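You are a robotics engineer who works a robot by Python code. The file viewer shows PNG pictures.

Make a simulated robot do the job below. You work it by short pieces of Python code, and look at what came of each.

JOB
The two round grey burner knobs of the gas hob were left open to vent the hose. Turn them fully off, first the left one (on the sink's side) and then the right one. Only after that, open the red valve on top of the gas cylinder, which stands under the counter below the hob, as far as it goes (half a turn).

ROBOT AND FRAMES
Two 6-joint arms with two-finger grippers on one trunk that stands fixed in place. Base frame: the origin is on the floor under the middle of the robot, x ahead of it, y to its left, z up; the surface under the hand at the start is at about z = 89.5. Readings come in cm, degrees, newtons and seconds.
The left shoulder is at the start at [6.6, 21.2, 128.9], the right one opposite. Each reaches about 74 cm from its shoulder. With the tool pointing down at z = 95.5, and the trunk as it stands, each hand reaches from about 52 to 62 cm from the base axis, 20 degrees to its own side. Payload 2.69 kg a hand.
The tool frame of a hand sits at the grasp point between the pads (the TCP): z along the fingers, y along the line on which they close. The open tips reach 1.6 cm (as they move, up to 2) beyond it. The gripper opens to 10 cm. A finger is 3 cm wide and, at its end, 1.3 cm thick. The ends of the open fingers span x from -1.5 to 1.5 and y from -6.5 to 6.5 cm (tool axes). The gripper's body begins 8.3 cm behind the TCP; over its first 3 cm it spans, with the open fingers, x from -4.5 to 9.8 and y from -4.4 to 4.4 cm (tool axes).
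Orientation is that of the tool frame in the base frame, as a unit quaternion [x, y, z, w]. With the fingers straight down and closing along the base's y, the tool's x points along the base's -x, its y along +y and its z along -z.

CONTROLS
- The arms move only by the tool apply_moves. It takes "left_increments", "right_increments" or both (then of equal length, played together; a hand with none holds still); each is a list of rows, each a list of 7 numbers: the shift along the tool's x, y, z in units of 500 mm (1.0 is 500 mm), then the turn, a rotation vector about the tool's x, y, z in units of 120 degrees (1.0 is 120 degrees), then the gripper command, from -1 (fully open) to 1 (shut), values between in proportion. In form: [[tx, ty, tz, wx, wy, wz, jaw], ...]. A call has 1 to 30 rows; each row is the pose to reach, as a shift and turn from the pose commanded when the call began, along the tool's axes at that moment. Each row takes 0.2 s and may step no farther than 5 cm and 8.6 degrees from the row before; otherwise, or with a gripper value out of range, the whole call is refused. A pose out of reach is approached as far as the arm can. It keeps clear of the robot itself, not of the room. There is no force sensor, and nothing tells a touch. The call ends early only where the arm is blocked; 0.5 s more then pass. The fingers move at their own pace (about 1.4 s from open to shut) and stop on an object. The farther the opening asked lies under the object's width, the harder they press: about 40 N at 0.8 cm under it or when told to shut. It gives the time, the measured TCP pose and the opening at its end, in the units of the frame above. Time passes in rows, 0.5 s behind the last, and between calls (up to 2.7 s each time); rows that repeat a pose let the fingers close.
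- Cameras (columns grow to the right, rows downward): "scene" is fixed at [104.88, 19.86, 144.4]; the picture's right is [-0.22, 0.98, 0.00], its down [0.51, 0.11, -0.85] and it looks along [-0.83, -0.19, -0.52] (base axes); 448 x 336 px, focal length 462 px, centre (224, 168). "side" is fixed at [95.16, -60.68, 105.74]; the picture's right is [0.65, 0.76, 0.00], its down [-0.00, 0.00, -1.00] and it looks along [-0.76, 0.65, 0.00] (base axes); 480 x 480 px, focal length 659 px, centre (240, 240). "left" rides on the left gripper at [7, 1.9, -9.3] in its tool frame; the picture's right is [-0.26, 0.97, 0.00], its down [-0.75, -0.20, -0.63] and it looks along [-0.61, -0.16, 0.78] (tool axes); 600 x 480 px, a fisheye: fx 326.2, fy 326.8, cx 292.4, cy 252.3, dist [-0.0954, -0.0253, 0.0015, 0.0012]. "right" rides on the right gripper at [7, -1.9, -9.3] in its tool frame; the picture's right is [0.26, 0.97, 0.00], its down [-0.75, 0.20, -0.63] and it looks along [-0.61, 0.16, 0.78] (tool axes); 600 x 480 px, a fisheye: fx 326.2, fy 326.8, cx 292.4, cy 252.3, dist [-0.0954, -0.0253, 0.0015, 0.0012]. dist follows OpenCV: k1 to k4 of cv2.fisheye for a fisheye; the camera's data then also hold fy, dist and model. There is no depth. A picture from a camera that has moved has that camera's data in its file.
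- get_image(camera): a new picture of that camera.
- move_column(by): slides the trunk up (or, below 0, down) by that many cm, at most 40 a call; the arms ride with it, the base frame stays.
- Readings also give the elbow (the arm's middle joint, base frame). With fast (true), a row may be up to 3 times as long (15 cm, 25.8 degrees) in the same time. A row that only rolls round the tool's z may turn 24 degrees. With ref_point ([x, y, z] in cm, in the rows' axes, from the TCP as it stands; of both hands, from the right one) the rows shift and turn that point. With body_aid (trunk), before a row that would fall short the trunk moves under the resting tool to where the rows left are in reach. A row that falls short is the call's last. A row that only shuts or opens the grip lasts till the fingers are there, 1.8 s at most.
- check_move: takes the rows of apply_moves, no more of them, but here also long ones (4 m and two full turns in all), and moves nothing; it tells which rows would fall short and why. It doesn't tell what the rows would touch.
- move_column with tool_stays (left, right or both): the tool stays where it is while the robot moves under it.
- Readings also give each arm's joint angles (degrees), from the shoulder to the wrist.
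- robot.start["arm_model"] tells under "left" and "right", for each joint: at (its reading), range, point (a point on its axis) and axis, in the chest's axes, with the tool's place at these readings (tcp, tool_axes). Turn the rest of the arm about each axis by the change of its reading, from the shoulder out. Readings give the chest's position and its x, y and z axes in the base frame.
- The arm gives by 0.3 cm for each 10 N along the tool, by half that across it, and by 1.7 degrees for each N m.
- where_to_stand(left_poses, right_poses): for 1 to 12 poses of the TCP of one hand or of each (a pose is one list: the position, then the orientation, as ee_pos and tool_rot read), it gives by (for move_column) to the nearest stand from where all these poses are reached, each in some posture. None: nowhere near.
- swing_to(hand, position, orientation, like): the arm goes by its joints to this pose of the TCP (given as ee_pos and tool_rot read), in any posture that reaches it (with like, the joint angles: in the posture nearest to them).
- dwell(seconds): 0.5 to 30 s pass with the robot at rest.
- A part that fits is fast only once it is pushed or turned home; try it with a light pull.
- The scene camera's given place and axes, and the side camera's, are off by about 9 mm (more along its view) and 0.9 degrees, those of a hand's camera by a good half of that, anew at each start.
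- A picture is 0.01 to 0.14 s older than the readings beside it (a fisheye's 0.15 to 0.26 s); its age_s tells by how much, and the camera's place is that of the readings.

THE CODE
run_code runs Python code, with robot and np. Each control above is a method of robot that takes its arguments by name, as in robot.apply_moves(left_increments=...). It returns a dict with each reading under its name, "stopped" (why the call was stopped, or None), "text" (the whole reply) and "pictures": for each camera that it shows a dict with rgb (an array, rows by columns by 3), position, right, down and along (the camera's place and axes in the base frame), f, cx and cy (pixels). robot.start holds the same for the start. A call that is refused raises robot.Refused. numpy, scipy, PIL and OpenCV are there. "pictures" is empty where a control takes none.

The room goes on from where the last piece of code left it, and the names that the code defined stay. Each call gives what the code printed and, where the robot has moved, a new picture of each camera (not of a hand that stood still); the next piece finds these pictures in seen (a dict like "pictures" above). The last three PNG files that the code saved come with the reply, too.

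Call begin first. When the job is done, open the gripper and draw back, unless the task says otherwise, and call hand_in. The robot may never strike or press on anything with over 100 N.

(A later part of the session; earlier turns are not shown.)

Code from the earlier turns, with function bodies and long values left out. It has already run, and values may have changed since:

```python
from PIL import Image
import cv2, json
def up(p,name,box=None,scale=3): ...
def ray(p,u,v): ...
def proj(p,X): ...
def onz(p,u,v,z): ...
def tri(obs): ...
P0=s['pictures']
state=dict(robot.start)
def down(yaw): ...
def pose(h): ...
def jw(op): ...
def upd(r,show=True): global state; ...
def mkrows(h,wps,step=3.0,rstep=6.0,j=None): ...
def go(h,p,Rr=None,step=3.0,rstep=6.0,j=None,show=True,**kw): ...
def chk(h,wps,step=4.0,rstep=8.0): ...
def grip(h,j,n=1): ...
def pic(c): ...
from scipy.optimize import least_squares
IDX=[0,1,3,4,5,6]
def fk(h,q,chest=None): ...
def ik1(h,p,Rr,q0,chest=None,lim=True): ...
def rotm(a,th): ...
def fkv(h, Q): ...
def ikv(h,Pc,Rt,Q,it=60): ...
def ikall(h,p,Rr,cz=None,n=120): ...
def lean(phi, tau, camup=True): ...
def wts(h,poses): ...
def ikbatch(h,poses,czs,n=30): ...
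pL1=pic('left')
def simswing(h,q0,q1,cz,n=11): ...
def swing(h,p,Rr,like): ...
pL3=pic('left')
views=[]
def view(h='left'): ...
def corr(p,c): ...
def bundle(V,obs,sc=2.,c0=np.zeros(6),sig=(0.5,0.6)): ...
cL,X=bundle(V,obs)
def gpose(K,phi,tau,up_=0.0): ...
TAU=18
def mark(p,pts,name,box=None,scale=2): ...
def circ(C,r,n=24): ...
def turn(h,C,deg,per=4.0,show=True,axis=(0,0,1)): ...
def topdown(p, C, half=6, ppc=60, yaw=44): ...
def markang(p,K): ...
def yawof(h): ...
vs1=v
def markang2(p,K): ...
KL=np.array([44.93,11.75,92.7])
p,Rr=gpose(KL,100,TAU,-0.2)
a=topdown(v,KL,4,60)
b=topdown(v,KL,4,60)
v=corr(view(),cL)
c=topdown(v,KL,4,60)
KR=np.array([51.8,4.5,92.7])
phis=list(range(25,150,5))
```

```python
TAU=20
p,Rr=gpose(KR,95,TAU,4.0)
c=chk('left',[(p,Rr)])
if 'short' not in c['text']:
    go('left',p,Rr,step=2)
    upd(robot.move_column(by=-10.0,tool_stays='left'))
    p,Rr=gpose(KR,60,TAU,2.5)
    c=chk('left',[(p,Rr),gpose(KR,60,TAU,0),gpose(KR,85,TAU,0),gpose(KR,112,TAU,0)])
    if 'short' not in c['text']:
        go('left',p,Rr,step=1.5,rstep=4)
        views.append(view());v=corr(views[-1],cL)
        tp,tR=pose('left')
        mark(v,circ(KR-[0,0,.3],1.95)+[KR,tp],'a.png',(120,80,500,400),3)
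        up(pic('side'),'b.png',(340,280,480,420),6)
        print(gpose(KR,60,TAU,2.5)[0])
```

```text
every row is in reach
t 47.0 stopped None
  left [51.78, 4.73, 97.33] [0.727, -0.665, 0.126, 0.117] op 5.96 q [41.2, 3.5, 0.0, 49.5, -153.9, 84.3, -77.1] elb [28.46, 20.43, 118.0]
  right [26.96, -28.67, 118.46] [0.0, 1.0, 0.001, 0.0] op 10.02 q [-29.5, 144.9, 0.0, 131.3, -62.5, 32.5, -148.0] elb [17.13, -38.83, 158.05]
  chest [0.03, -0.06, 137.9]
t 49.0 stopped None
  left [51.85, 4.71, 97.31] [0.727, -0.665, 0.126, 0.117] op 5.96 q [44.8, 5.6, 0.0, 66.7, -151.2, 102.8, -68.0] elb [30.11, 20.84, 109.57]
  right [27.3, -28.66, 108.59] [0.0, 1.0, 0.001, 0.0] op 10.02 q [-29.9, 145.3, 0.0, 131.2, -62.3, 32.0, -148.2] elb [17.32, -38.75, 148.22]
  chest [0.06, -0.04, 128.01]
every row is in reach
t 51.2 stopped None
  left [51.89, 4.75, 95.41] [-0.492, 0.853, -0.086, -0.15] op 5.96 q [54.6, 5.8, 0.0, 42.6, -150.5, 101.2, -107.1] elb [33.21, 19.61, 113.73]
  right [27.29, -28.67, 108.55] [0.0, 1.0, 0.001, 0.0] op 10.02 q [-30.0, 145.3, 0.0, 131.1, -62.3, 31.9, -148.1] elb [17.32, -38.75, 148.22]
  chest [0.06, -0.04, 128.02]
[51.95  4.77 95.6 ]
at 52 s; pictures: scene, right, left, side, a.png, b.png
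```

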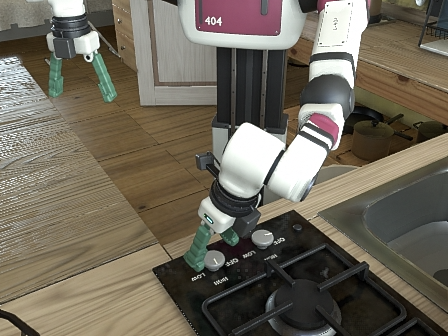

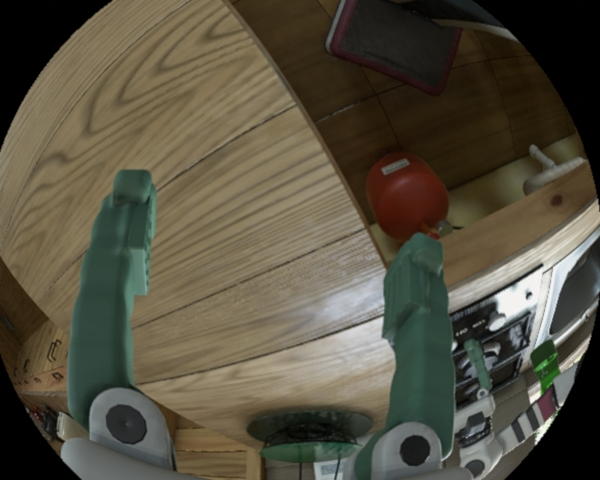

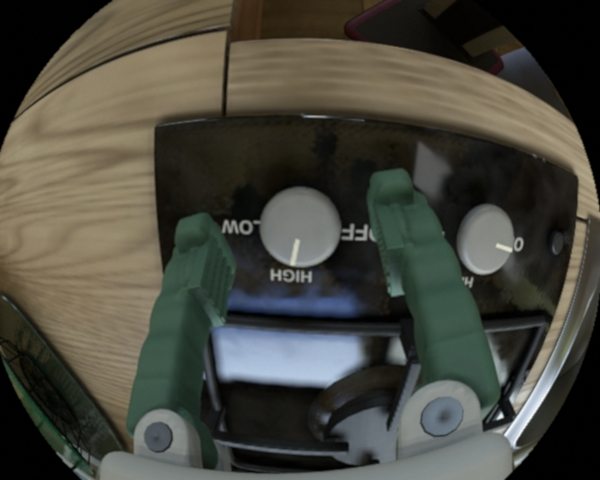

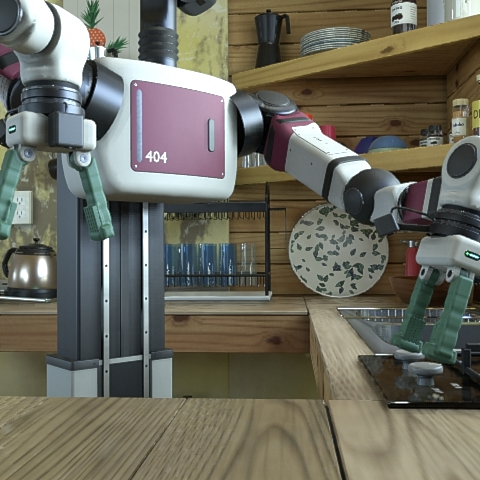

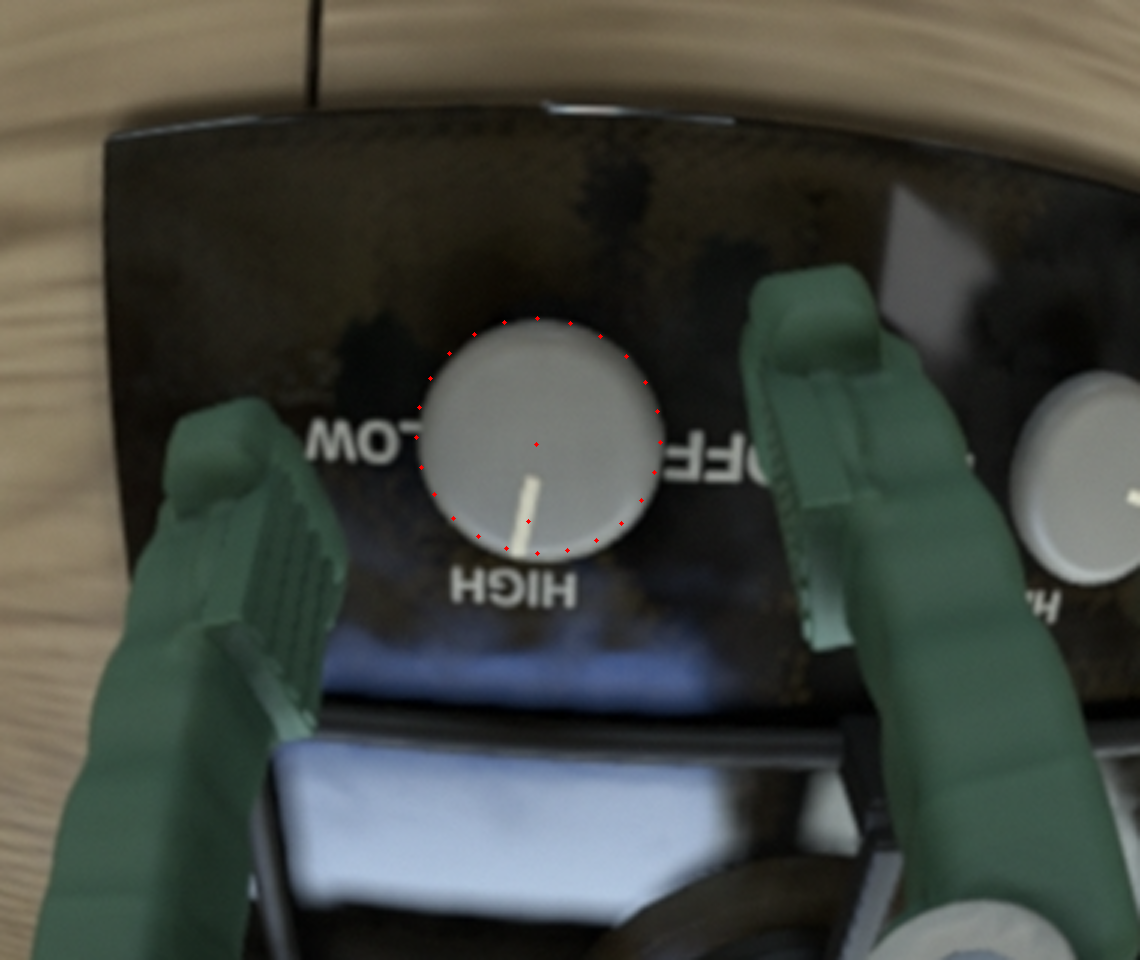

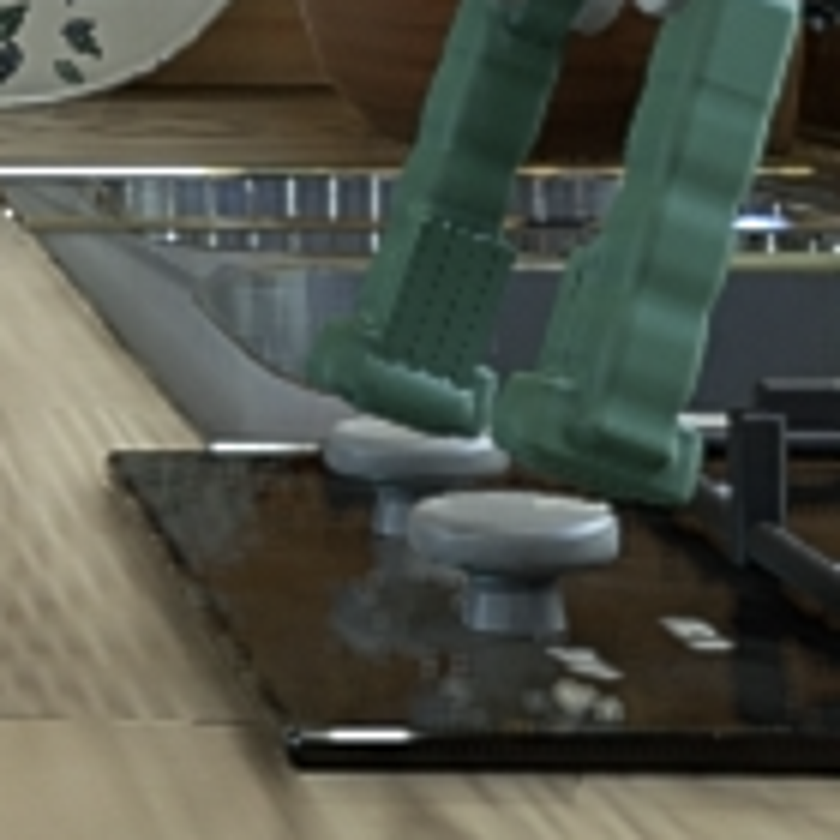

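```python
KR=np.array([51.8,4.55,92.7])
p,Rr=gpose(KR,60,TAU,0.0)
go('left',p,Rr,step=0.7)
grip('left',jw(3.3),2)
v=corr(view(),cL);print('gripped',markang2(v,KR),yawof('left'));a=topdown(v,KR,4,60)
turn('left',KR,50)
v=corr(view(),cL);print('turned',markang2(v,KR),yawof('left'));b=topdown(v,KR,4,60)
Image.fromarray(np.hstack([a,b])).save('a.png')
```

```text
t 53.0 stopped None
  left [51.88, 4.78, 93.27] [-0.493, 0.853, -0.087, -0.15] op 5.96 q [54.5, 5.5, 0.0, 37.5, -151.1, 96.5, -109.4] elb [33.1, 19.73, 113.5]
  right [27.29, -28.66, 108.56] [0.0, 1.0, 0.001, 0.0] op 10.02 q [-30.0, 145.3, 0.0, 131.1, -62.3, 31.9, -148.2] elb [17.32, -38.75, 148.22]
  chest [0.06, -0.03, 128.02]
t 54.3 stopped None
  left [52.08, 4.82, 93.17] [-0.493, 0.852, -0.09, -0.151] op 3.76 q [54.4, 5.6, 0.0, 37.3, -150.6, 96.2, -109.6] elb [32.95, 19.65, 113.62]
  right [27.33, -28.7, 108.54] [0.0, 1.0, 0.001, 0.0] op 10.02 q [-30.0, 145.3, 0.0, 131.1, -62.3, 31.9, -148.2] elb [17.32, -38.75, 148.22]
  chest [0.11, -0.06, 128.02]
gripped 34.2 150.1564342966135
t 57.8 stopped None
  left [51.95, 4.8, 93.16] [0.806, -0.566, 0.143, 0.098] op 3.76 q [38.3, 3.4, 0.0, 69.5, -156.5, 95.0, -56.6] elb [27.89, 20.58, 107.31]
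  right [27.39, -28.82, 108.52] [0.0, 1.0, 0.001, -0.001] op 10.02 q [-30.1, 145.4, 0.0, 131.1, -62.3, 31.8, -148.2] elb [17.32, -38.75, 148.22]
  chest [0.17, -0.03, 128.11]
turned 83.9 -160.1162849953205
at 58 s; pictures: scene, left, side, a.png
```

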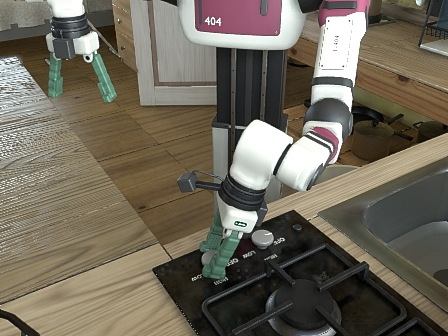

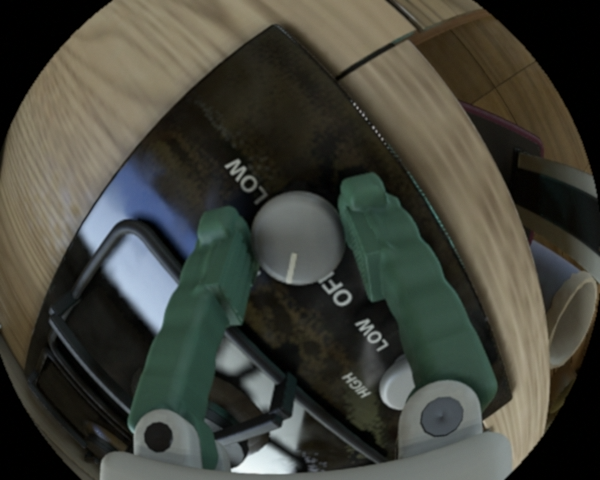

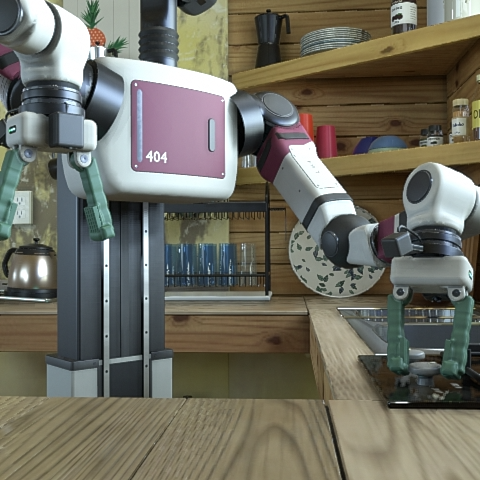

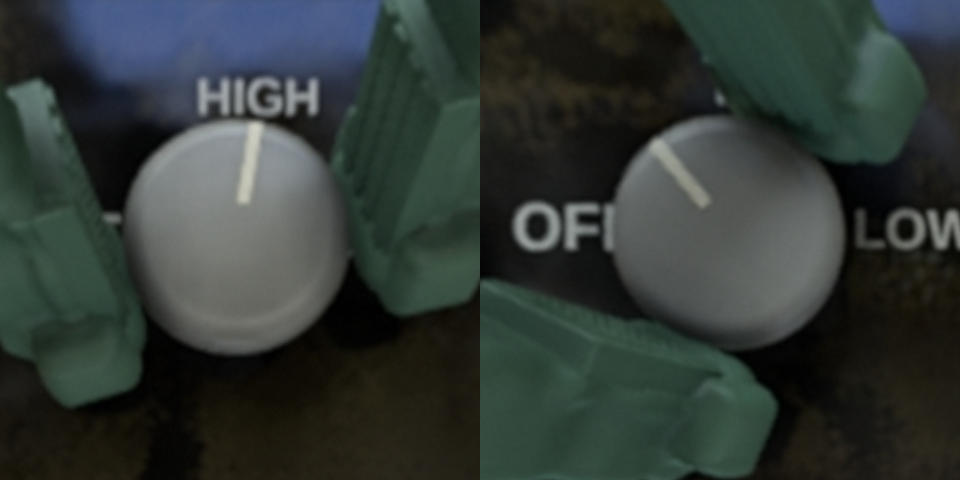

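```python
KR=np.array([51.9,4.58,92.7])
grip('left',jw(6.0),2)
turn('left',KR,-46,per=5,show=False)
p,Rr=gpose(KR,64,TAU,0.0)
go('left',p,Rr,step=0.7,show=False)
grip('left',jw(3.3),2)
v=corr(view(),cL);print('gripped',markang2(v,KR),yawof('left'));a=topdown(v,KR,4,60)
turn('left',KR,39,show=False)
v=corr(view(),cL);print('turned',markang2(v,KR),yawof('left'));b=topdown(v,KR,4,60)
turn('left',KR,6,per=1.5)
v=corr(view(),cL);print('turned',markang2(v,KR),yawof('left'));c=topdown(v,KR,4,60)
Image.fromarray(np.hstack([a,b,c])).save('a.png')
```

```text
t 59.6 stopped None
  left [51.6, 4.9, 93.25] [0.806, -0.566, 0.144, 0.098] op 5.95 q [38.0, 3.5, 0.0, 70.0, -156.4, 95.3, -56.6] elb [27.48, 20.45, 106.98]
  right [27.19, -28.68, 108.45] [0.0, 1.0, 0.001, 0.0] op 10.02 q [-30.0, 145.3, 0.0, 131.1, -62.3, 31.9, -148.1] elb [17.32, -38.75, 148.22]
  chest [-0.06, 0.07, 128.06]
t 63.8 stopped None
  left [52.07, 4.92, 93.07] [-0.522, 0.835, -0.095, -0.143] op 3.77 q [52.2, 5.7, 0.0, 41.6, -150.8, 96.5, -105.0] elb [32.36, 20.05, 112.56]
  right [27.23, -28.76, 108.5] [0.0, 1.0, 0.001, -0.001] op 10.02 q [-30.1, 145.3, 0.0, 131.1, -62.3, 31.9, -148.2] elb [17.32, -38.75, 148.22]
  chest [0.04, -0.11, 128.01]
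gripped 84.1 154.1166230340224
turned 121.7 -167.03157595427496
t 68.1 stopped None
  left [51.78, 4.97, 93.4] [0.801, -0.573, 0.142, 0.095] op 3.71 q [38.5, 3.7, 0.0, 69.4, -156.4, 95.3, -57.7] elb [27.73, 20.64, 106.92]
  right [26.92, -28.56, 108.54] [0.0, 1.0, 0.001, 0.0] op 10.02 q [-30.2, 145.4, 0.0, 131.2, -62.4, 31.7, -148.0] elb [17.42, -38.54, 148.03]
  chest [-0.05, -0.02, 128.07]
turned 123.7 -161.05168264212372
at 69 s; pictures: scene, side, a.png
```

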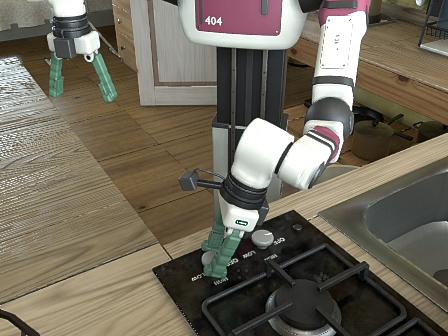

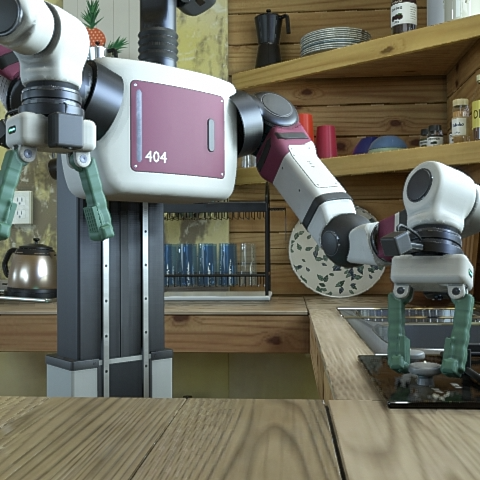

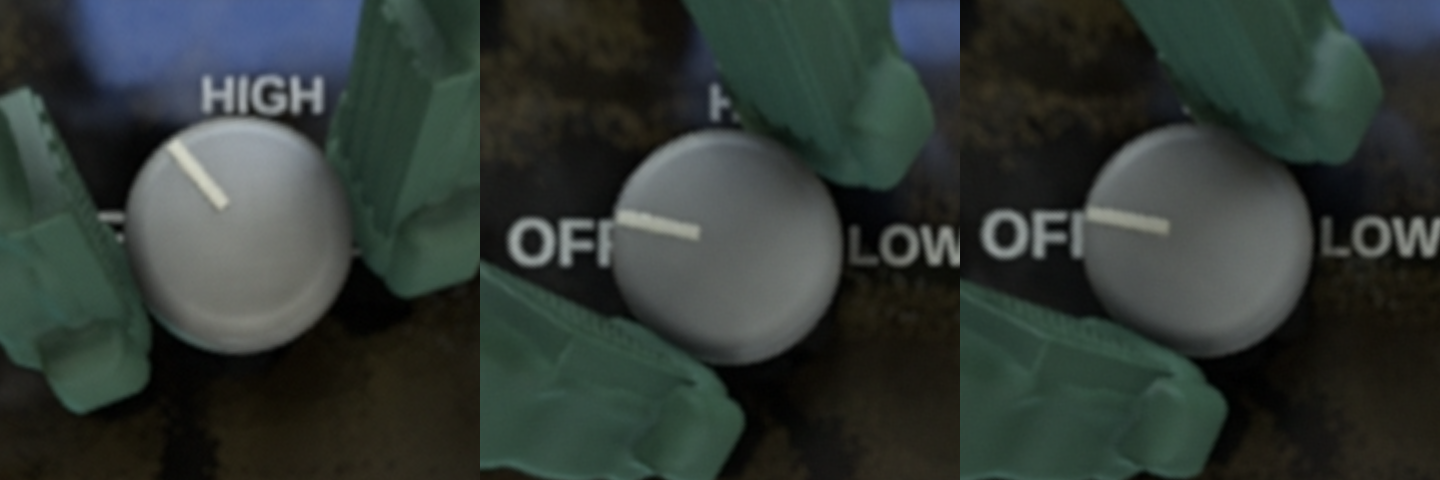

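```python
grip('left',jw(6.0),2)
go('left',pose('left')[0]+[0,0,4],None,step=1,show=False)
upd(robot.move_column(by=9.5))
p=np.array([46,12,104.]);Rr=lean(90,22)
c=chk('left',[(p,Rr)])
if 'short' not in c['text']: go('left',p,Rr)
v=corr(view(),cL);print('left',markang2(v,KL),'right',markang2(v,KR))
Image.fromarray(topdown(v,(KL+KR)/2,10,50)).save('a.png')
```

```text
t 69.8 stopped None
  left [51.87, 4.94, 93.14] [0.803, -0.571, 0.142, 0.096] op 5.99 q [38.4, 3.6, 0.0, 69.2, -156.4, 95.1, -57.5] elb [27.73, 20.64, 106.92]
  right [27.1, -28.66, 108.46] [0.0, 1.0, 0.001, 0.0] op 10.02 q [-30.1, 145.4, 0.0, 131.2, -62.4, 31.7, -148.0] elb [17.42, -38.54, 148.03]
  chest [0.1, -0.01, 127.99]
t 72.8 stopped None
  left [51.82, 4.92, 106.63] [0.803, -0.571, 0.142, 0.097] op 5.99 q [41.1, 4.6, 0.0, 74.5, -154.7, 102.3, -53.9] elb [28.73, 20.6, 117.78]
  right [27.16, -28.68, 117.93] [0.0, 1.0, 0.001, 0.0] op 10.02 q [-29.6, 145.1, 0.0, 131.3, -62.3, 32.3, -148.0] elb [17.35, -38.56, 157.93]
  chest [0.02, 0.06, 137.37]
every row is in reach
t 74.0 stopped None
  left [45.84, 12.1, 104.16] [0.694, -0.694, 0.135, 0.135] op 5.99 q [29.8, 14.9, 0.0, 83.5, -140.8, 107.8, -74.5] elb [24.64, 27.03, 114.76]
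  right [27.09, -28.58, 117.99] [0.0, 1.0, 0.001, 0.0] op 10.02 q [-29.6, 144.8, 0.0, 131.2, -62.6, 32.5, -148.0] elb [17.11, -38.81, 157.57]
  chest [-0.19, 0.04, 137.35]
left 124.9 right 124.2
at 74 s; pictures: scene, right, left, side, a.png
```

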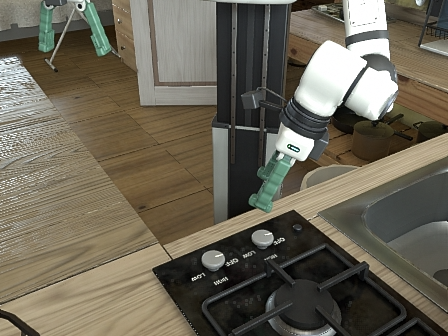

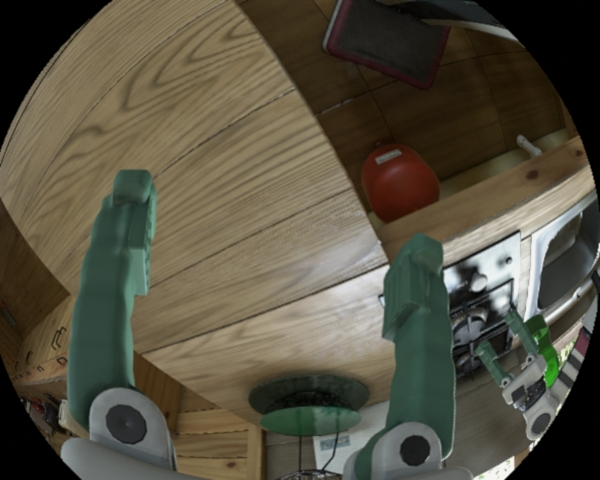

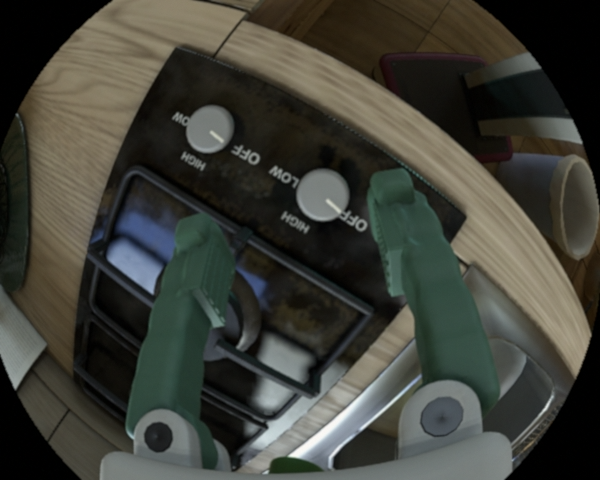

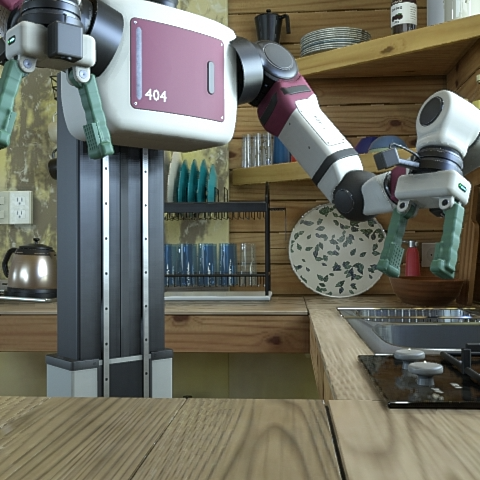

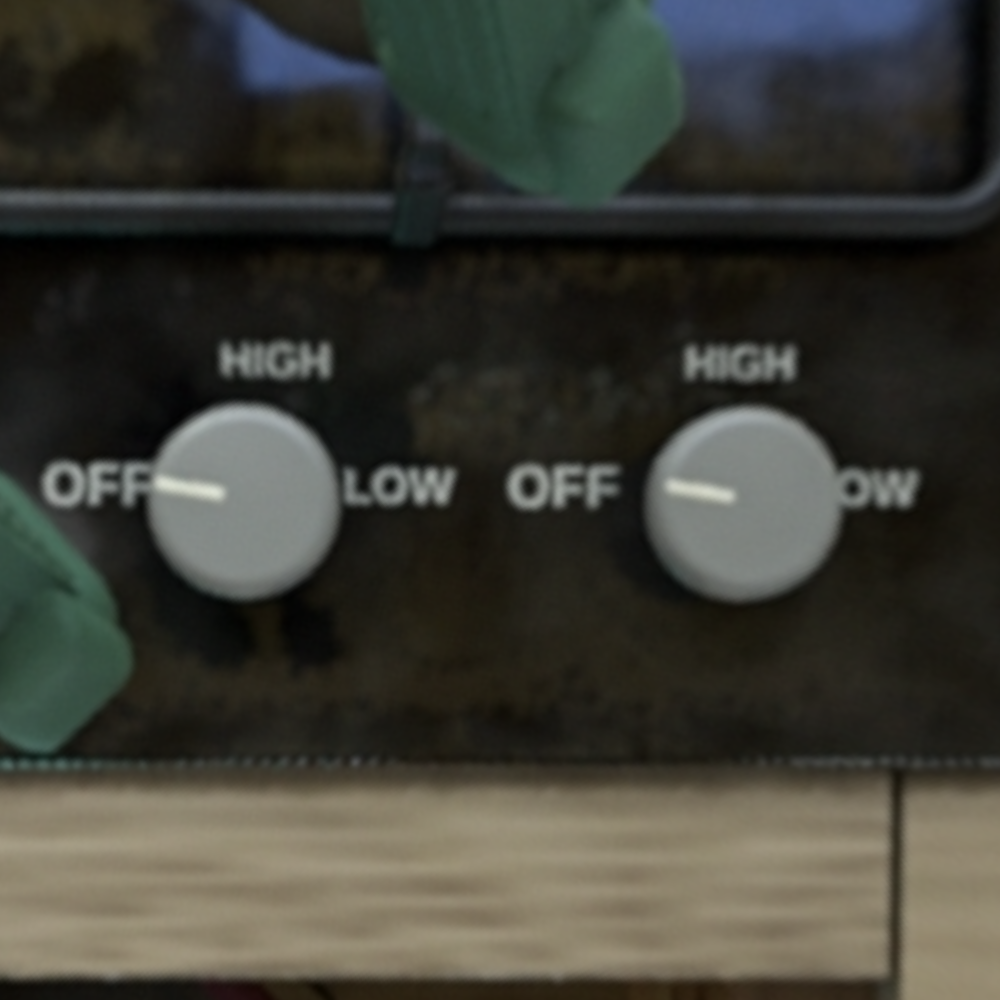

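```python
nH=np.array([np.cos(np.radians(44)),np.sin(np.radians(44)),0]);tH=np.array([-nH[1],nH[0],0])
def room(X): X=np.asarray(X);return np.stack([X@nH,X@tH,X[...,2]],-1)
def base(n,t,z): return n*nH+t*tH+np.array([0,0,z])
vNow=v;pR2=seen['right'];pS=seen['side']
v0,v1,v2=[corr(x,cL) for x in views[:3]]
print('hob counter edge',[room(onz(v2,u/2,w/2,89.7)) for u,w in((180,213),(385,98),(760,20),(1010,58))])
print('left cam far',[room(onz(corr(pL1,cL),u/2,w/2,89.7)) for u,w in((400,12),(760,62),(1100,270))])
print('right counter edge',[room(onz(v2,u/2,w/2,89.7)) for u,w in((166,200),(166,60))],[room(onz(P0['right'],u/2,w/2,89.5)) for u,w in((445,0),(590,205),(728,445),(768,530))])
print('bin rim',room(tri([(v0,1050/2,562/2),(v1,1128/2,217/2)])[0]),room(tri([(v0,1097/2,612/2),(corr(pL3,cL),563,285)])[0]))
print('label',tri([(P0['right'],395,165),(pR2,388,156)]))
print('apron bottom', [room(o+d*((30.5-o@nH)/(d@nH))) for o,d in (ray(P0['right'],445,232),ray(P0['right'],580,161),ray(pR2,384,222),ray(pR2,575,136))])
def caps(h,Q,cz,op=10.):
    t,Rt,pts,axs=fkv(h,np.atleast_2d(np.array(Q,float)));off=np.array([0.03,-0.03,cz]);t=t+off;pts=pts+off
    a5=axs[:,4];fe=pts[:,4]+a5*np.sum((pts[:,5]-pts[:,4])*a5,1,keepdims=True)
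    T=lambda v:t+Rt@np.array(v,float)
    s_=1 if h=='left' else -1
    segs=[('sh',pts[:,0],pts[:,1],6.2),('ua',pts[:,1],pts[:,3],5.3),('fa',pts[:,3],pts[:,4],5.3),('fb',pts[:,4],fe,5.0),('wr',fe,pts[:,5],5.2),('hd',pts[:,5],T([0,0,-12]),5.2),
      ('bd',T([0,-2.5,-10.3]),T([0,2.5,-10.3]),4.),('cam',T([4,0,-12]),T([8.3,1.9*s_,-10.3]),2.8),
      ('f1',T([0,3.5,-8]),T([0,op/2+.7,0.5]),1.6),('f2',T([0,-3.5,-8]),T([0,-op/2-.7,0.5]),1.6)]
    P=[];Rr=[];N=[]
    for n_,a,b,r in segs:
        k=7 if n_ in('ua','fb') else 4
        for u in np.linspace(0,1,k): P.append(a+(b-a)*u);Rr.append(r);N.append(n_)
    return np.stack(P,1),np.array(Rr),N
im=cv2.resize(np.ascontiguousarray(pS['rgb']).astype('uint8'),None,fx=2.5,fy=2.5,interpolation=cv2.INTER_CUBIC)
for h in('left','right'):
    P,Rr,N=caps(h,state[h+'_joint angles'],state['chest position'][2],state[h+'_opening'])
    for X_,r in zip(P[0],Rr):
        u=(proj(pS,X_)+.5)*2.5;dd=(X_-pS['position'])@pS['along']
        cv2.circle(im,(int(u[0]),int(u[1])),int(r*659.4/dd*2.5),(255,0,0),1)
Image.fromarray(im[:800]).save('a.png')
```

```text
hob counter edge [array([ 29.96, -36.53,  89.7 ]), array([ 29.94, -26.31,  89.7 ]), array([ 30.1 , -12.97,  89.7 ]), array([30.05, -0.34, 89.7 ])]
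left cam far [array([ 30.2 , -10.48,  89.7 ]), array([28.89,  9.01, 89.7 ]), array([27.53, 40.75, 89.7 ])]
right counter edge [array([ 28.82, -37.3 ,  89.7 ]), array([ 19.58, -37.12,  89.7 ])] [array([-14.59, -38.92,  89.5 ]), array([ -1.28, -38.87,  89.5 ]), array([ 13.99, -38.59,  89.5 ]), array([ 21.13, -38.59,  89.5 ])]
bin rim [ 55.07 -43.25 134.12] [-28.21  59.13  40.38]
label (array([51.18, 13.69, 20.46]), [0.03, 0.03])
apron bottom [array([ 30.5 , -27.33,  78.2 ]), array([30.5 , 16.72, 77.63]), array([ 30.5 , -36.69,  77.31]), array([30.5 , 26.85, 77.03])]
at 74 s; pictures: a.png
```

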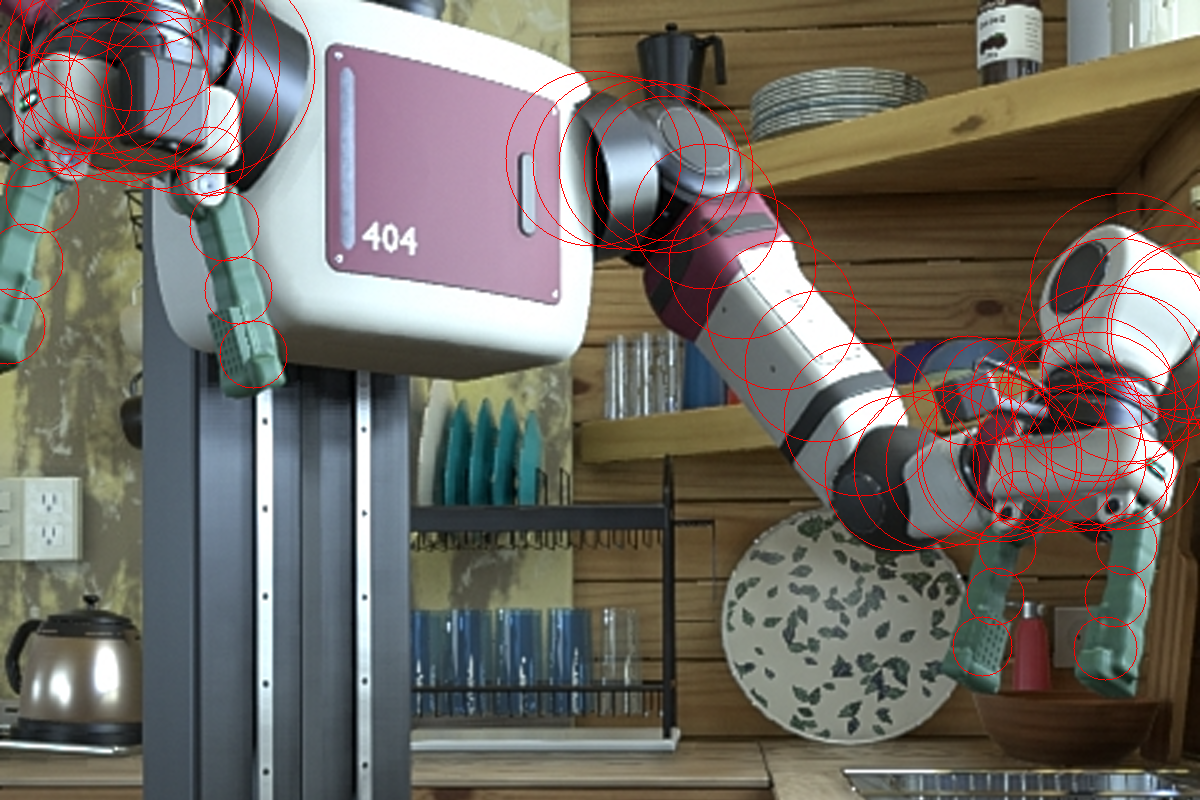

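```python
print('bin',[ (room(a),b) for a,b in (tri([(P0['scene'],335,178),(corr(pL3,cL),530,308)]),tri([(v0,522,322),(v1,572,162),(corr(pL3,cL),530,308),(vNow,578,205),(corr(pL1,cL),480,20)]))])
BOX={'apron':([30,-200,77],[36,200,89.8]),'top':([30,-200,82],[100,200,89.8]),'right':([-200,-200,0],[100,-37,89.8]),'hob':([34,-42,89],[90,-10,95.5]),
     'sink':([35,-8,72],[80,60,89]),'bottle':([66,-8,89],[76,2,120]),'tap':([48,15,105],[80,40,132]),'floor':([-200,-200,-10],[200,200,0])}
def clear(h,Q,cz,op=10.,boxes=None,detail=False):
    P,Rr,N=caps(h,Q,cz,op);Pm=room(P);best=np.full(len(P),99.);who=['']*len(P)
    for k,(lo,hi) in (boxes or BOX).items():
        d=np.linalg.norm(np.maximum(np.maximum(np.array(lo)-Pm,Pm-np.array(hi)),0),axis=2)-Rr
        i=d.argmin(1);dm=d.min(1)
        for a in np.where(dm<best)[0]: best[a]=dm[a];who[a]=N[i[a]]+'/'+k
    return (best,who) if detail else best
def aim(az,pitch,camup=True):
    # tool z points to azimuth az, pitch below the horizontal; closing axis horizontal
    return lean(az+180,90-pitch,camup)
for p,Rr in (([30,-12,112],aim(35,10)),([30,-14,105],aim(30,20)),([29,-10,80],aim(45,0)),([29,-10,80],aim(45,15)),([28,-12,75],aim(40,20))):
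    o=ikall('right',p,Rr,137.4,100)
    print(p,[(np.round(q[IDX]).astype(int).tolist(),clear('right',q,137.4,detail=True)) for q in o])
```

```text
bin [(array([13.49, 24.38, 76.19]), [1.08, 1.08]), (array([ 4.11, 38.91, 58.09]), [3.62, 3.03, 1.91, 0.36, 1.34])]
[30, -12, 112] [([-40, 1, 126, -98, 46, -83], (array([17.44]), ['wr/right']))]
[30, -14, 105] [([-41, 2, 118, -103, 40, -83], (array([13.44]), ['f1/right'])), ([-42, -18, 143, 50, -63, 116], (array([13.44]), ['f1/right']))]
[29, -10, 80] []
[29, -10, 80] [([-7, 6, 45, 119, -56, 38], (array([-0.33]), ['wr/right']))]
[28, -12, 75] []
at 74 s; pictures: none, as the robot has not moved
```

```python
rim=[(vNow,[(573,156),(558,195),(577,259),(598,215)]),(v0,[(525,281),(548.5,306),(505,369)]),(v1,[(564,108.5),(549,140),(582,213)]),
     (corr(pL3,cL),[(545,260),(564,290),(515,355)]),(corr(pL1,cL),[(475,40),(515,62),(527,54)]),(P0['scene'],[(300,188),(310,171),(335,165)])]
def f(x):
    C=np.array(circ(x[:3],x[3],400));res=[]
    for p,uv in rim:
        U=proj(p,C)
        for a in uv: res.append(np.linalg.norm(U-a,axis=1).min())
    return np.array(res)
for x0 in ([-20,30,60,12],[-10,25,70,10],[-30,35,45,14]):
    r=least_squares(f,x0,loss='soft_l1',diff_step=1e-2);print(r.x,room(r.x[:3]),r.fun.round(1))
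BIN=r.x
mark(vNow,circ(BIN[:3],BIN[3]),'a.png',(400,40,600,320),4)
mark(P0['scene'],circ(BIN[:3],BIN[3]),'b.png',(200,100,448,250),4)
```

```text
[-30.11  31.81  56.46  15.96] [ 0.44 43.8  56.46] [2.8 1.9 0.4 1.2 5.2 2.7 1.2 0.8 9.9 0.4 6.5 0.3 1.8 7.1 4.3 0.5 0.7 2.3
 2.8]
[-30.34  31.86  56.21  15.98] [ 0.31 44.   56.21] [2.8 1.8 0.6 1.1 5.  2.6 1.4 0.7 9.8 0.2 6.4 0.3 1.9 6.9 4.3 0.4 0.6 2.5
 3. ]
[-32.97  32.65  53.91  16.53] [-1.03 46.39 53.91] [3.1 1.5 0.9 0.9 4.4 2.  2.  0.2 9.2 0.3 5.4 0.3 1.1 5.7 6.  1.5 0.4 4.1
 4.3]
at 74 s; pictures: a.png, b.png
```

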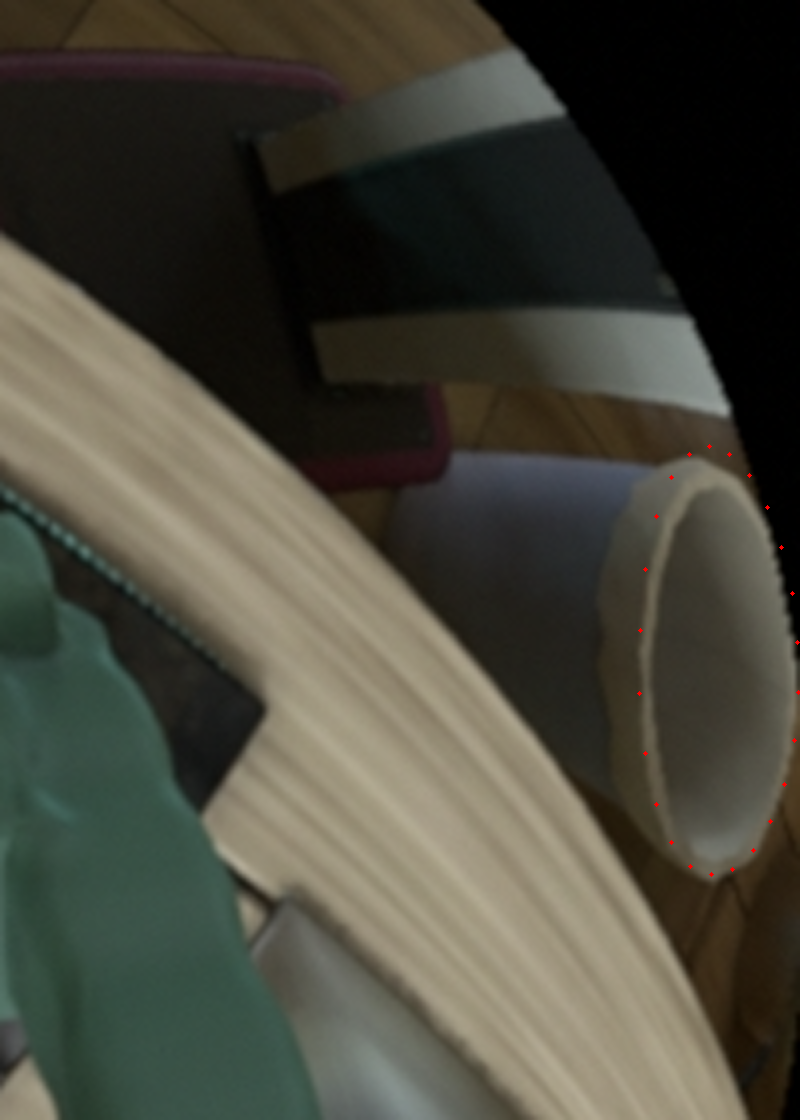

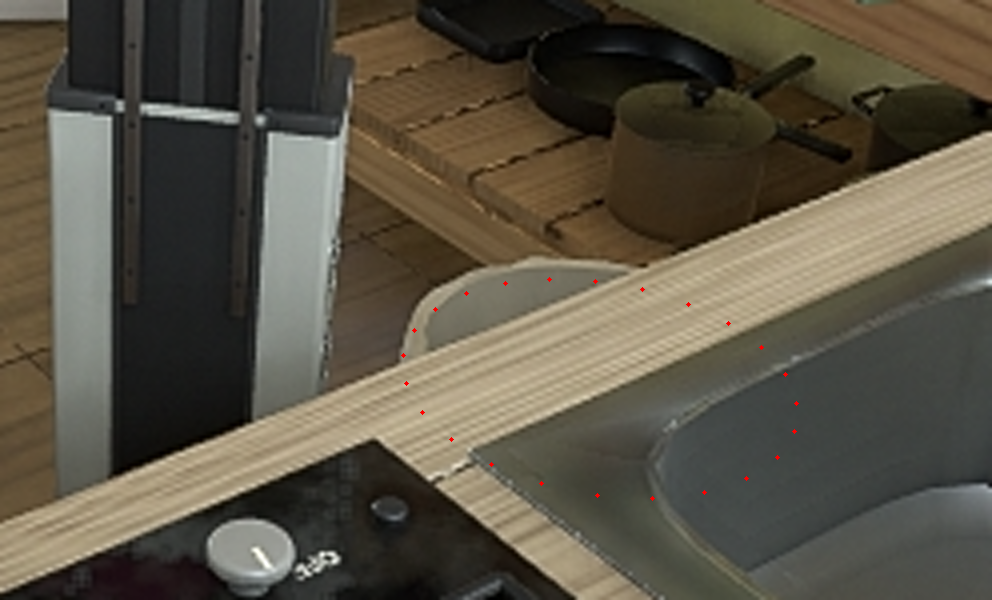

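```python
BOX['bin']=([-19,25,0],[19,63,63])
cands=[]
for p,az,pi in (([26,-10,105],35,15),([24,-9,95],38,15),([24,-8,90],40,15),([22,-8,85],42,15),([24,-10,85],40,25),([26,-10,100],38,15)):
    o=ikall('right',p,aim(az,pi),137.4,100)
    print(p,[(np.round(q[IDX]).astype(int).tolist(),clear('right',q,137.4,detail=True)) for q in o], wts('right',[(np.array(p,float),aim(az,pi))])['by'])
```

```text
[26, -10, 105] [([-49, -11, 115, -95, 52, -106], (array([14.65]), ['f1/right']))] -10.0
[24, -9, 95] [([-43, -9, 88, -79, 53, -133], (array([8.02]), ['f1/right'])), ([-45, -10, 116, 80, -54, 80], (array([8.02]), ['f1/right']))] -60.0
[24, -8, 90] [([-36, -8, 72, -72, 54, -145], (array([7.29]), ['f1/right'])), ([-38, -7, 101, 89, -51, 69], (array([7.29]), ['f1/right']))] -70.0
[22, -8, 85] [([-29, -6, 52, -62, 59, -159], (array([8.69]), ['f1/right'])), ([-32, -1, 82, 104, -52, 53], (array([8.69]), ['f1/right']))] -70.0
[24, -10, 85] [([-31, -5, 65, -74, 46, -143], (array([5.85]), ['f1/right'])), ([-34, -5, 95, 79, -46, 75], (array([5.85]), ['f1/right']))] -10.0
[26, -10, 100] [([-44, -8, 102, -87, 52, -117], (array([10.15]), ['f1/right'])), ([-46, -13, 129, 71, -59, 94], (array([10.15]), ['f1/right']))] -10.0
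at 74 s; pictures: scene, side
```

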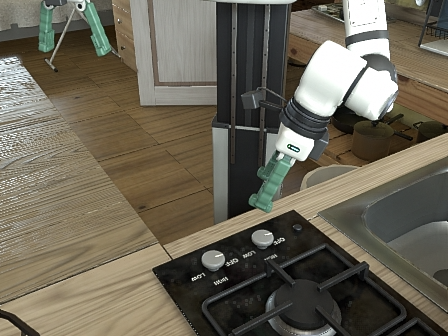

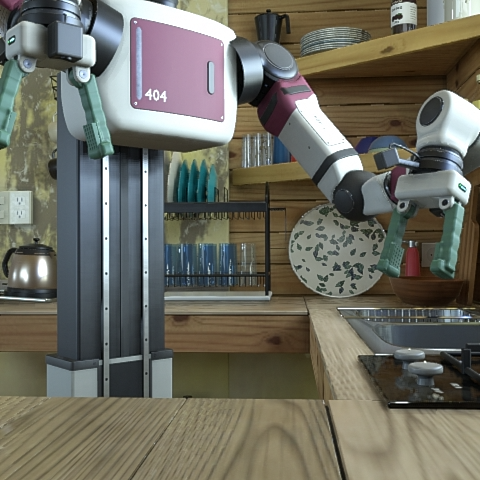

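```python
def camof(h,Q,cz):
    t,Rt,pts,axs=fkv(h,Q);s_=1 if h=='left' else -1
    c=t+[0.03,-0.03,cz]+Rt@np.array([7,1.9*s_,-9.3])
    ax=np.array([[-0.26*s_,0.97,0],[-0.75,-0.2*s_,-0.63],[-0.61,-0.16*s_,0.78]])
    return c,np.einsum('nij,kj->nki',Rt,ax),t+[0.03,-0.03,cz],Rt
rng=np.random.default_rng(1);N=200000
Q=np.c_[rng.uniform(-55,0,N),rng.uniform(6,20,N),np.zeros(N),rng.uniform(40,125,N),rng.uniform(-150,0,N),rng.uniform(10,100,N),rng.uniform(-160,160,N)]
c,ax,t,Rt=camof('right',Q,137.4)
d=np.array([55,15,55.])-c;d/=np.linalg.norm(d,axis=1,keepdims=True);dc=np.einsum('nki,ni->nk',ax,d)
ok=(dc[:,2]>.95)&(dc[:,1]<-.05)&(ax[:,1,2]<-.6)&(c[:,2]<103)
Q=Q[ok];c=c[ok];t=t[ok];cl=clear('right',Q,80);print(len(Q))
for i in np.argsort(-np.minimum(cl,8)+.15*c[:,2]-.1*c[:,0])[:8]: print(Q[i].round(0),c[i].round(0),t[i].round(0),cl[i].round(1))
```

```text
206
[ -36.    7.    0.   45.  -52.   78. -159.] [  5. -22.  95.] [ 11. -17.  86.] 9.8
[ -42.    6.    0.   69.  -60.   72. -135.] [ 10. -21. 101.] [ 15. -15.  92.] 8.4
[ -39.    9.    0.   49.  -54.   82. -160.] [  3. -23.  97.] [ 10. -18.  89.] 10.3
[ -39.   11.    0.   52.  -53.   88. -140.] [  5. -26.  99.] [ 10. -18.  92.] 9.2
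[ -34.    9.    0.   49.  -47.   88. -131.] [  8. -26.  98.] [ 14. -19.  92.] 7.4
[ -45.    9.    0.   71.  -54.   78. -116.] [  9. -25. 103.] [ 13. -17.  95.] 8.9
[ -37.   13.    0.   47.  -49.   92. -153.] [  3. -27.  99.] [ 10. -21.  92.] 8.0
[ -42.   13.    0.   50.  -50.   86. -141.] [  3. -27.  99.] [  7. -21.  91.] 10.1
at 74 s; pictures: none, as the robot has not moved
```

```python
def jpath(q0,q1,n=21): return np.array([np.array(q0,float)*(1-a)+np.array(q1,float)*a for a in np.linspace(0,1,n)])
qa=np.array(state['right_joint angles']);qb=[-35,75,0,115,-65,45,-135];qc=[-40,14,0,105,-62,60,-125];qd=[-42,10,0,68,-58,75,-130]
for a,b in((qa,qb),(qb,qc),(qc,qd)):
    simswing('right',a,b,137.4,5);print(clear('right',jpath(a,b),137.4).min())
```

```text
0.0 tcp [ 27. -29. 118.] z [ 0.  0. -1.] cam [ 19. -29. 127.] elb [ 17. -39. 158.] wr [ 27. -29. 139.]
0.2 tcp [ 28. -29. 117.] z [ 0.04  0.2  -0.98] cam [ 19. -29. 125.] elb [ 13. -45. 152.] wr [ 27. -33. 137.]
0.5 tcp [ 28. -29. 115.] z [ 0.11  0.37 -0.92] cam [ 20. -29. 124.] elb [  9. -49. 146.] wr [ 26. -37. 134.]
0.8 tcp [ 27. -29. 112.] z [ 0.19  0.52 -0.83] cam [ 20. -29. 122.] elb [  4. -50. 139.] wr [ 24. -40. 129.]
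1.0 tcp [ 27. -28. 110.] z [ 0.28  0.64 -0.71] cam [ 20. -28. 119.] elb [ -1. -49. 131.] wr [ 21. -41. 124.]
14.695344186404727
0.0 tcp [ 27. -28. 110.] z [ 0.28  0.64 -0.71] cam [ 20. -28. 119.] elb [ -1. -49. 131.] wr [ 21. -41. 124.]
0.2 tcp [ 26. -26. 108.] z [ 0.36  0.74 -0.57] cam [ 19. -27. 118.] elb [ -4. -45. 126.] wr [ 18. -41. 120.]
0.5 tcp [ 25. -23. 107.] z [ 0.45  0.79 -0.4 ] cam [ 19. -26. 117.] elb [ -8. -40. 121.] wr [ 16. -39. 115.]
0.8 tcp [ 25. -20. 107.] z [ 0.55  0.8  -0.22] cam [ 18. -24. 116.] elb [-10. -34. 117.] wr [ 13. -36. 111.]
1.0 tcp [ 25. -16. 107.] z [ 0.65  0.76 -0.04] cam [ 18. -22. 115.] elb [-11. -27. 115.] wr [ 12. -32. 108.]
10.221851330274365
0.0 tcp [ 25. -16. 107.] z [ 0.65  0.76 -0.04] cam [ 18. -22. 115.] elb [-11. -27. 115.] wr [ 12. -32. 108.]
0.2 tcp [ 23. -17. 103.] z [ 0.65  0.76 -0.08] cam [ 17. -23. 111.] elb [-11. -26. 115.] wr [ 10. -32. 104.]
0.5 tcp [ 20. -17.  99.] z [ 0.64  0.76 -0.11] cam [ 16. -24. 108.] elb [-11. -26. 115.] wr [  7. -33. 101.]
0.8 tcp [ 17. -17.  95.] z [ 0.64  0.76 -0.14] cam [ 14. -24. 104.] elb [-11. -25. 115.] wr [  4. -33.  98.]
1.0 tcp [ 14. -17.  92.] z [ 0.64  0.75 -0.16] cam [ 11. -25. 101.] elb [-11. -24. 115.] wr [  1. -33.  96.]
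6.5871488154097
at 74 s; pictures: none, as the robot has not moved
```

```python
def swingq(h,q,show=True):
    t,Rt,_=fk(h,q)
    r=robot.swing_to(hand=h,position=[float(x) for x in t],orientation=[float(x) for x in Rt.as_quat()],like=[float(x) for x in q])
    upd(r,False);err=np.abs(np.array(state[h+'_joint angles'])-q).max()
    if show: print(h,'stopped',r['stopped'],state[h+'_ee_pos'],state[h+'_joint angles'],'joint err',round(err,1),'chest',state['chest position'])
    if r['stopped'] or err>8: raise RuntimeError(r['text'])
    return r
for q in (qb,qc,qd): swingq('right',np.array(q,float))
rv=[view('right')];up(rv[0],'a.png',None,2)
```

```text
right stopped None [26.5, -28.2, 109.56] [-35.6, 75.1, 0.0, 115.2, -64.7, 44.5, -135.5] joint err 0.6 chest [-0.07, -0.04, 137.33]
right stopped None [24.92, -16.38, 107.08] [-40.1, 14.2, 0.0, 105.1, -61.9, 60.1, -124.9] joint err 0.2 chest [-0.07, -0.06, 137.33]
right stopped None [13.68, -17.17, 92.34] [-42.1, 10.0, 0.0, 67.7, -57.7, 75.2, -130.6] joint err 0.6 chest [-0.07, -0.04, 137.33]
at 82 s; pictures: scene, right, side, a.png
```

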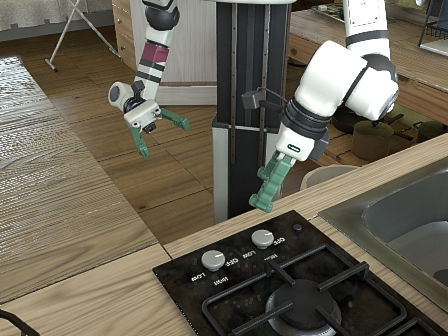

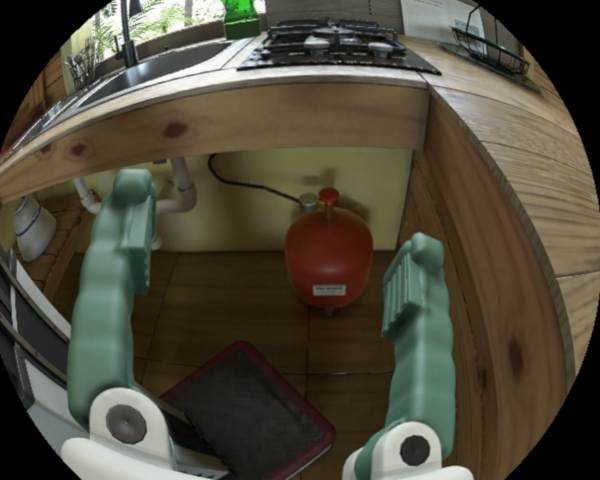

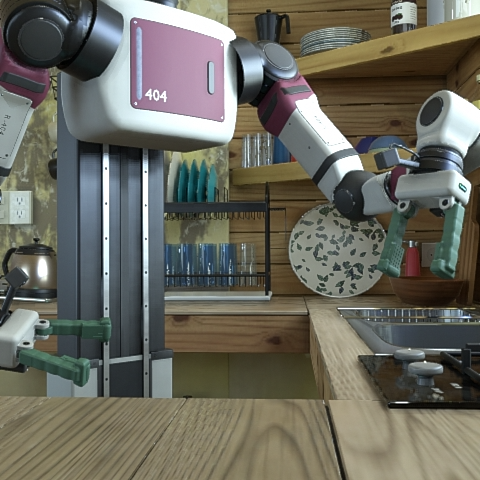

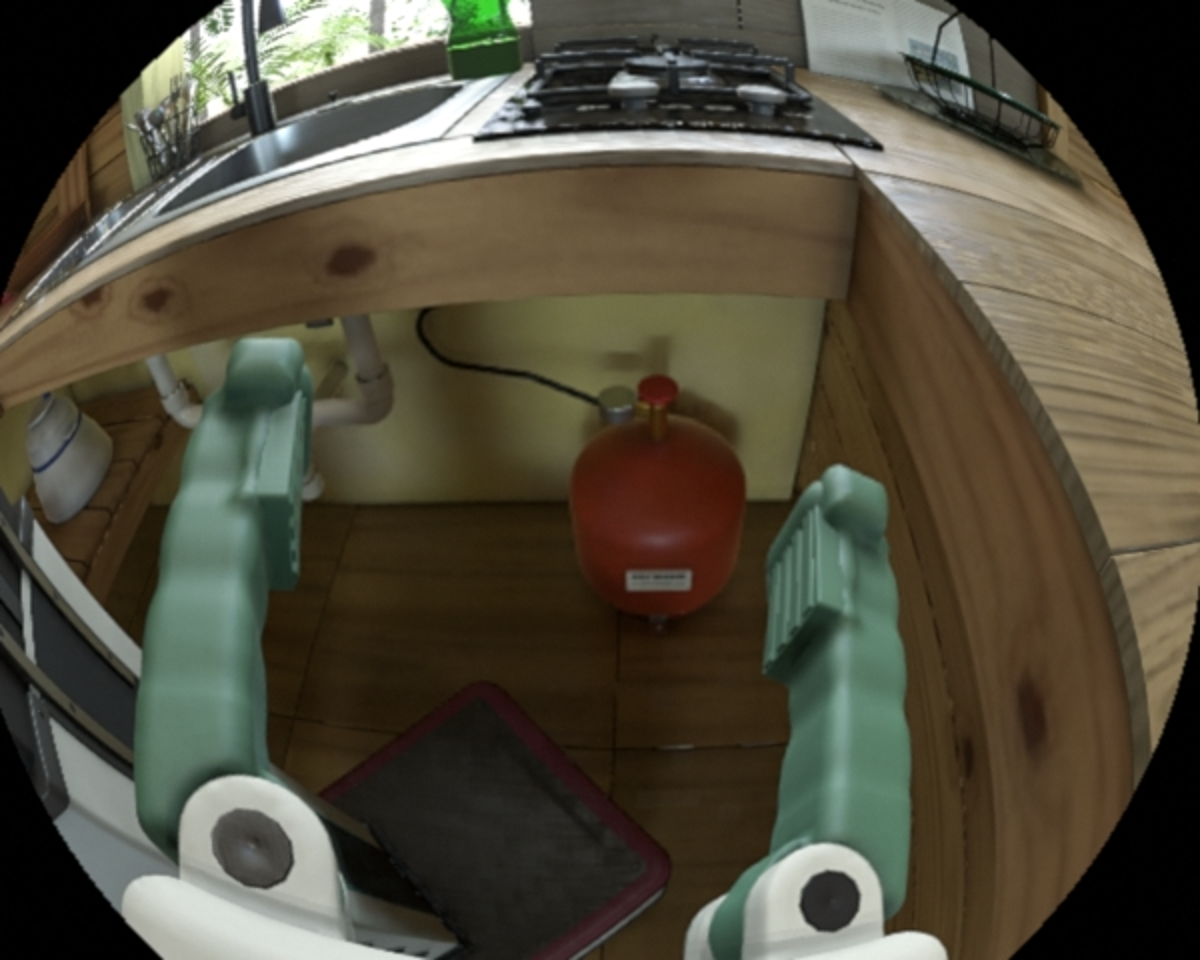

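```python
a=rv[0]
def show(n,o): X_,e=tri(o);print(n,X_,'room',room(X_),e);return X_
show('label',[(P0['right'],394.5,165.5),(pR2,388,156),(a,329,290)])
show('valve stem base',[(P0['right'],422,224),(a,329,218)])
show('regulator',[(P0['right'],443,226),(a,308.5,201)])
show('knot',[(P0['right'],553.5,197.5),(pR2,531,173),(a,175.5,130)])
show('plate corner',[(P0['right'],435,94),(pR2,427,88),(a,242,341)])
print('apron bottom',[room(o+d*((30.5-o@nH)/(d@nH))) for o,d in (ray(a,422,150),ray(a,300,147),ray(a,150,162))])
print('wall',room(onz(a,250,251,0)),room(onz(a,396,250,0)))
o,d=ray(a,329,194)
for z in(45,50,55,60):print(z,onz(a,329,194,z),room(onz(a,329,194,z)))
up(a,'a.png',(270,160,390,330),7)
```

```text
label [54.76 19.58  8.58] room [ 53.   -23.95   8.58] [0.73, 0.92, 1.56]
valve stem base [68.17 33.35 24.49] room [ 72.21 -23.37  24.49] [0.96, 0.96]
regulator [60.14 33.8  36.61] room [ 66.74 -17.46  36.61] [1.23, 1.23]
knot [23.15 20.01 82.43] room [30.55 -1.68 82.43] [0.54, 0.55, 1.01]
plate corner [20.08 20.39 16.96] room [28.61  0.72 16.96] [1.17, 0.51, 1.54]
apron bottom [array([ 30.5 , -37.14,  77.76]), array([ 30.5 , -19.03,  77.75]), array([30.5 ,  5.91, 77.63])]
wall [79.44 11.09  0.  ] [ 80.07 -51.     0.  ]
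45 [59.43 25.7  45.  ] [ 60.61 -22.8   45.  ]
50 [54.93 21.3  50.  ] [ 54.32 -22.83  50.  ]
55 [50.44 16.91 55.  ] [ 48.02 -22.87  55.  ]
60 [45.94 12.51 60.  ] [ 41.73 -22.91  60.  ]
at 82 s; pictures: a.png
```

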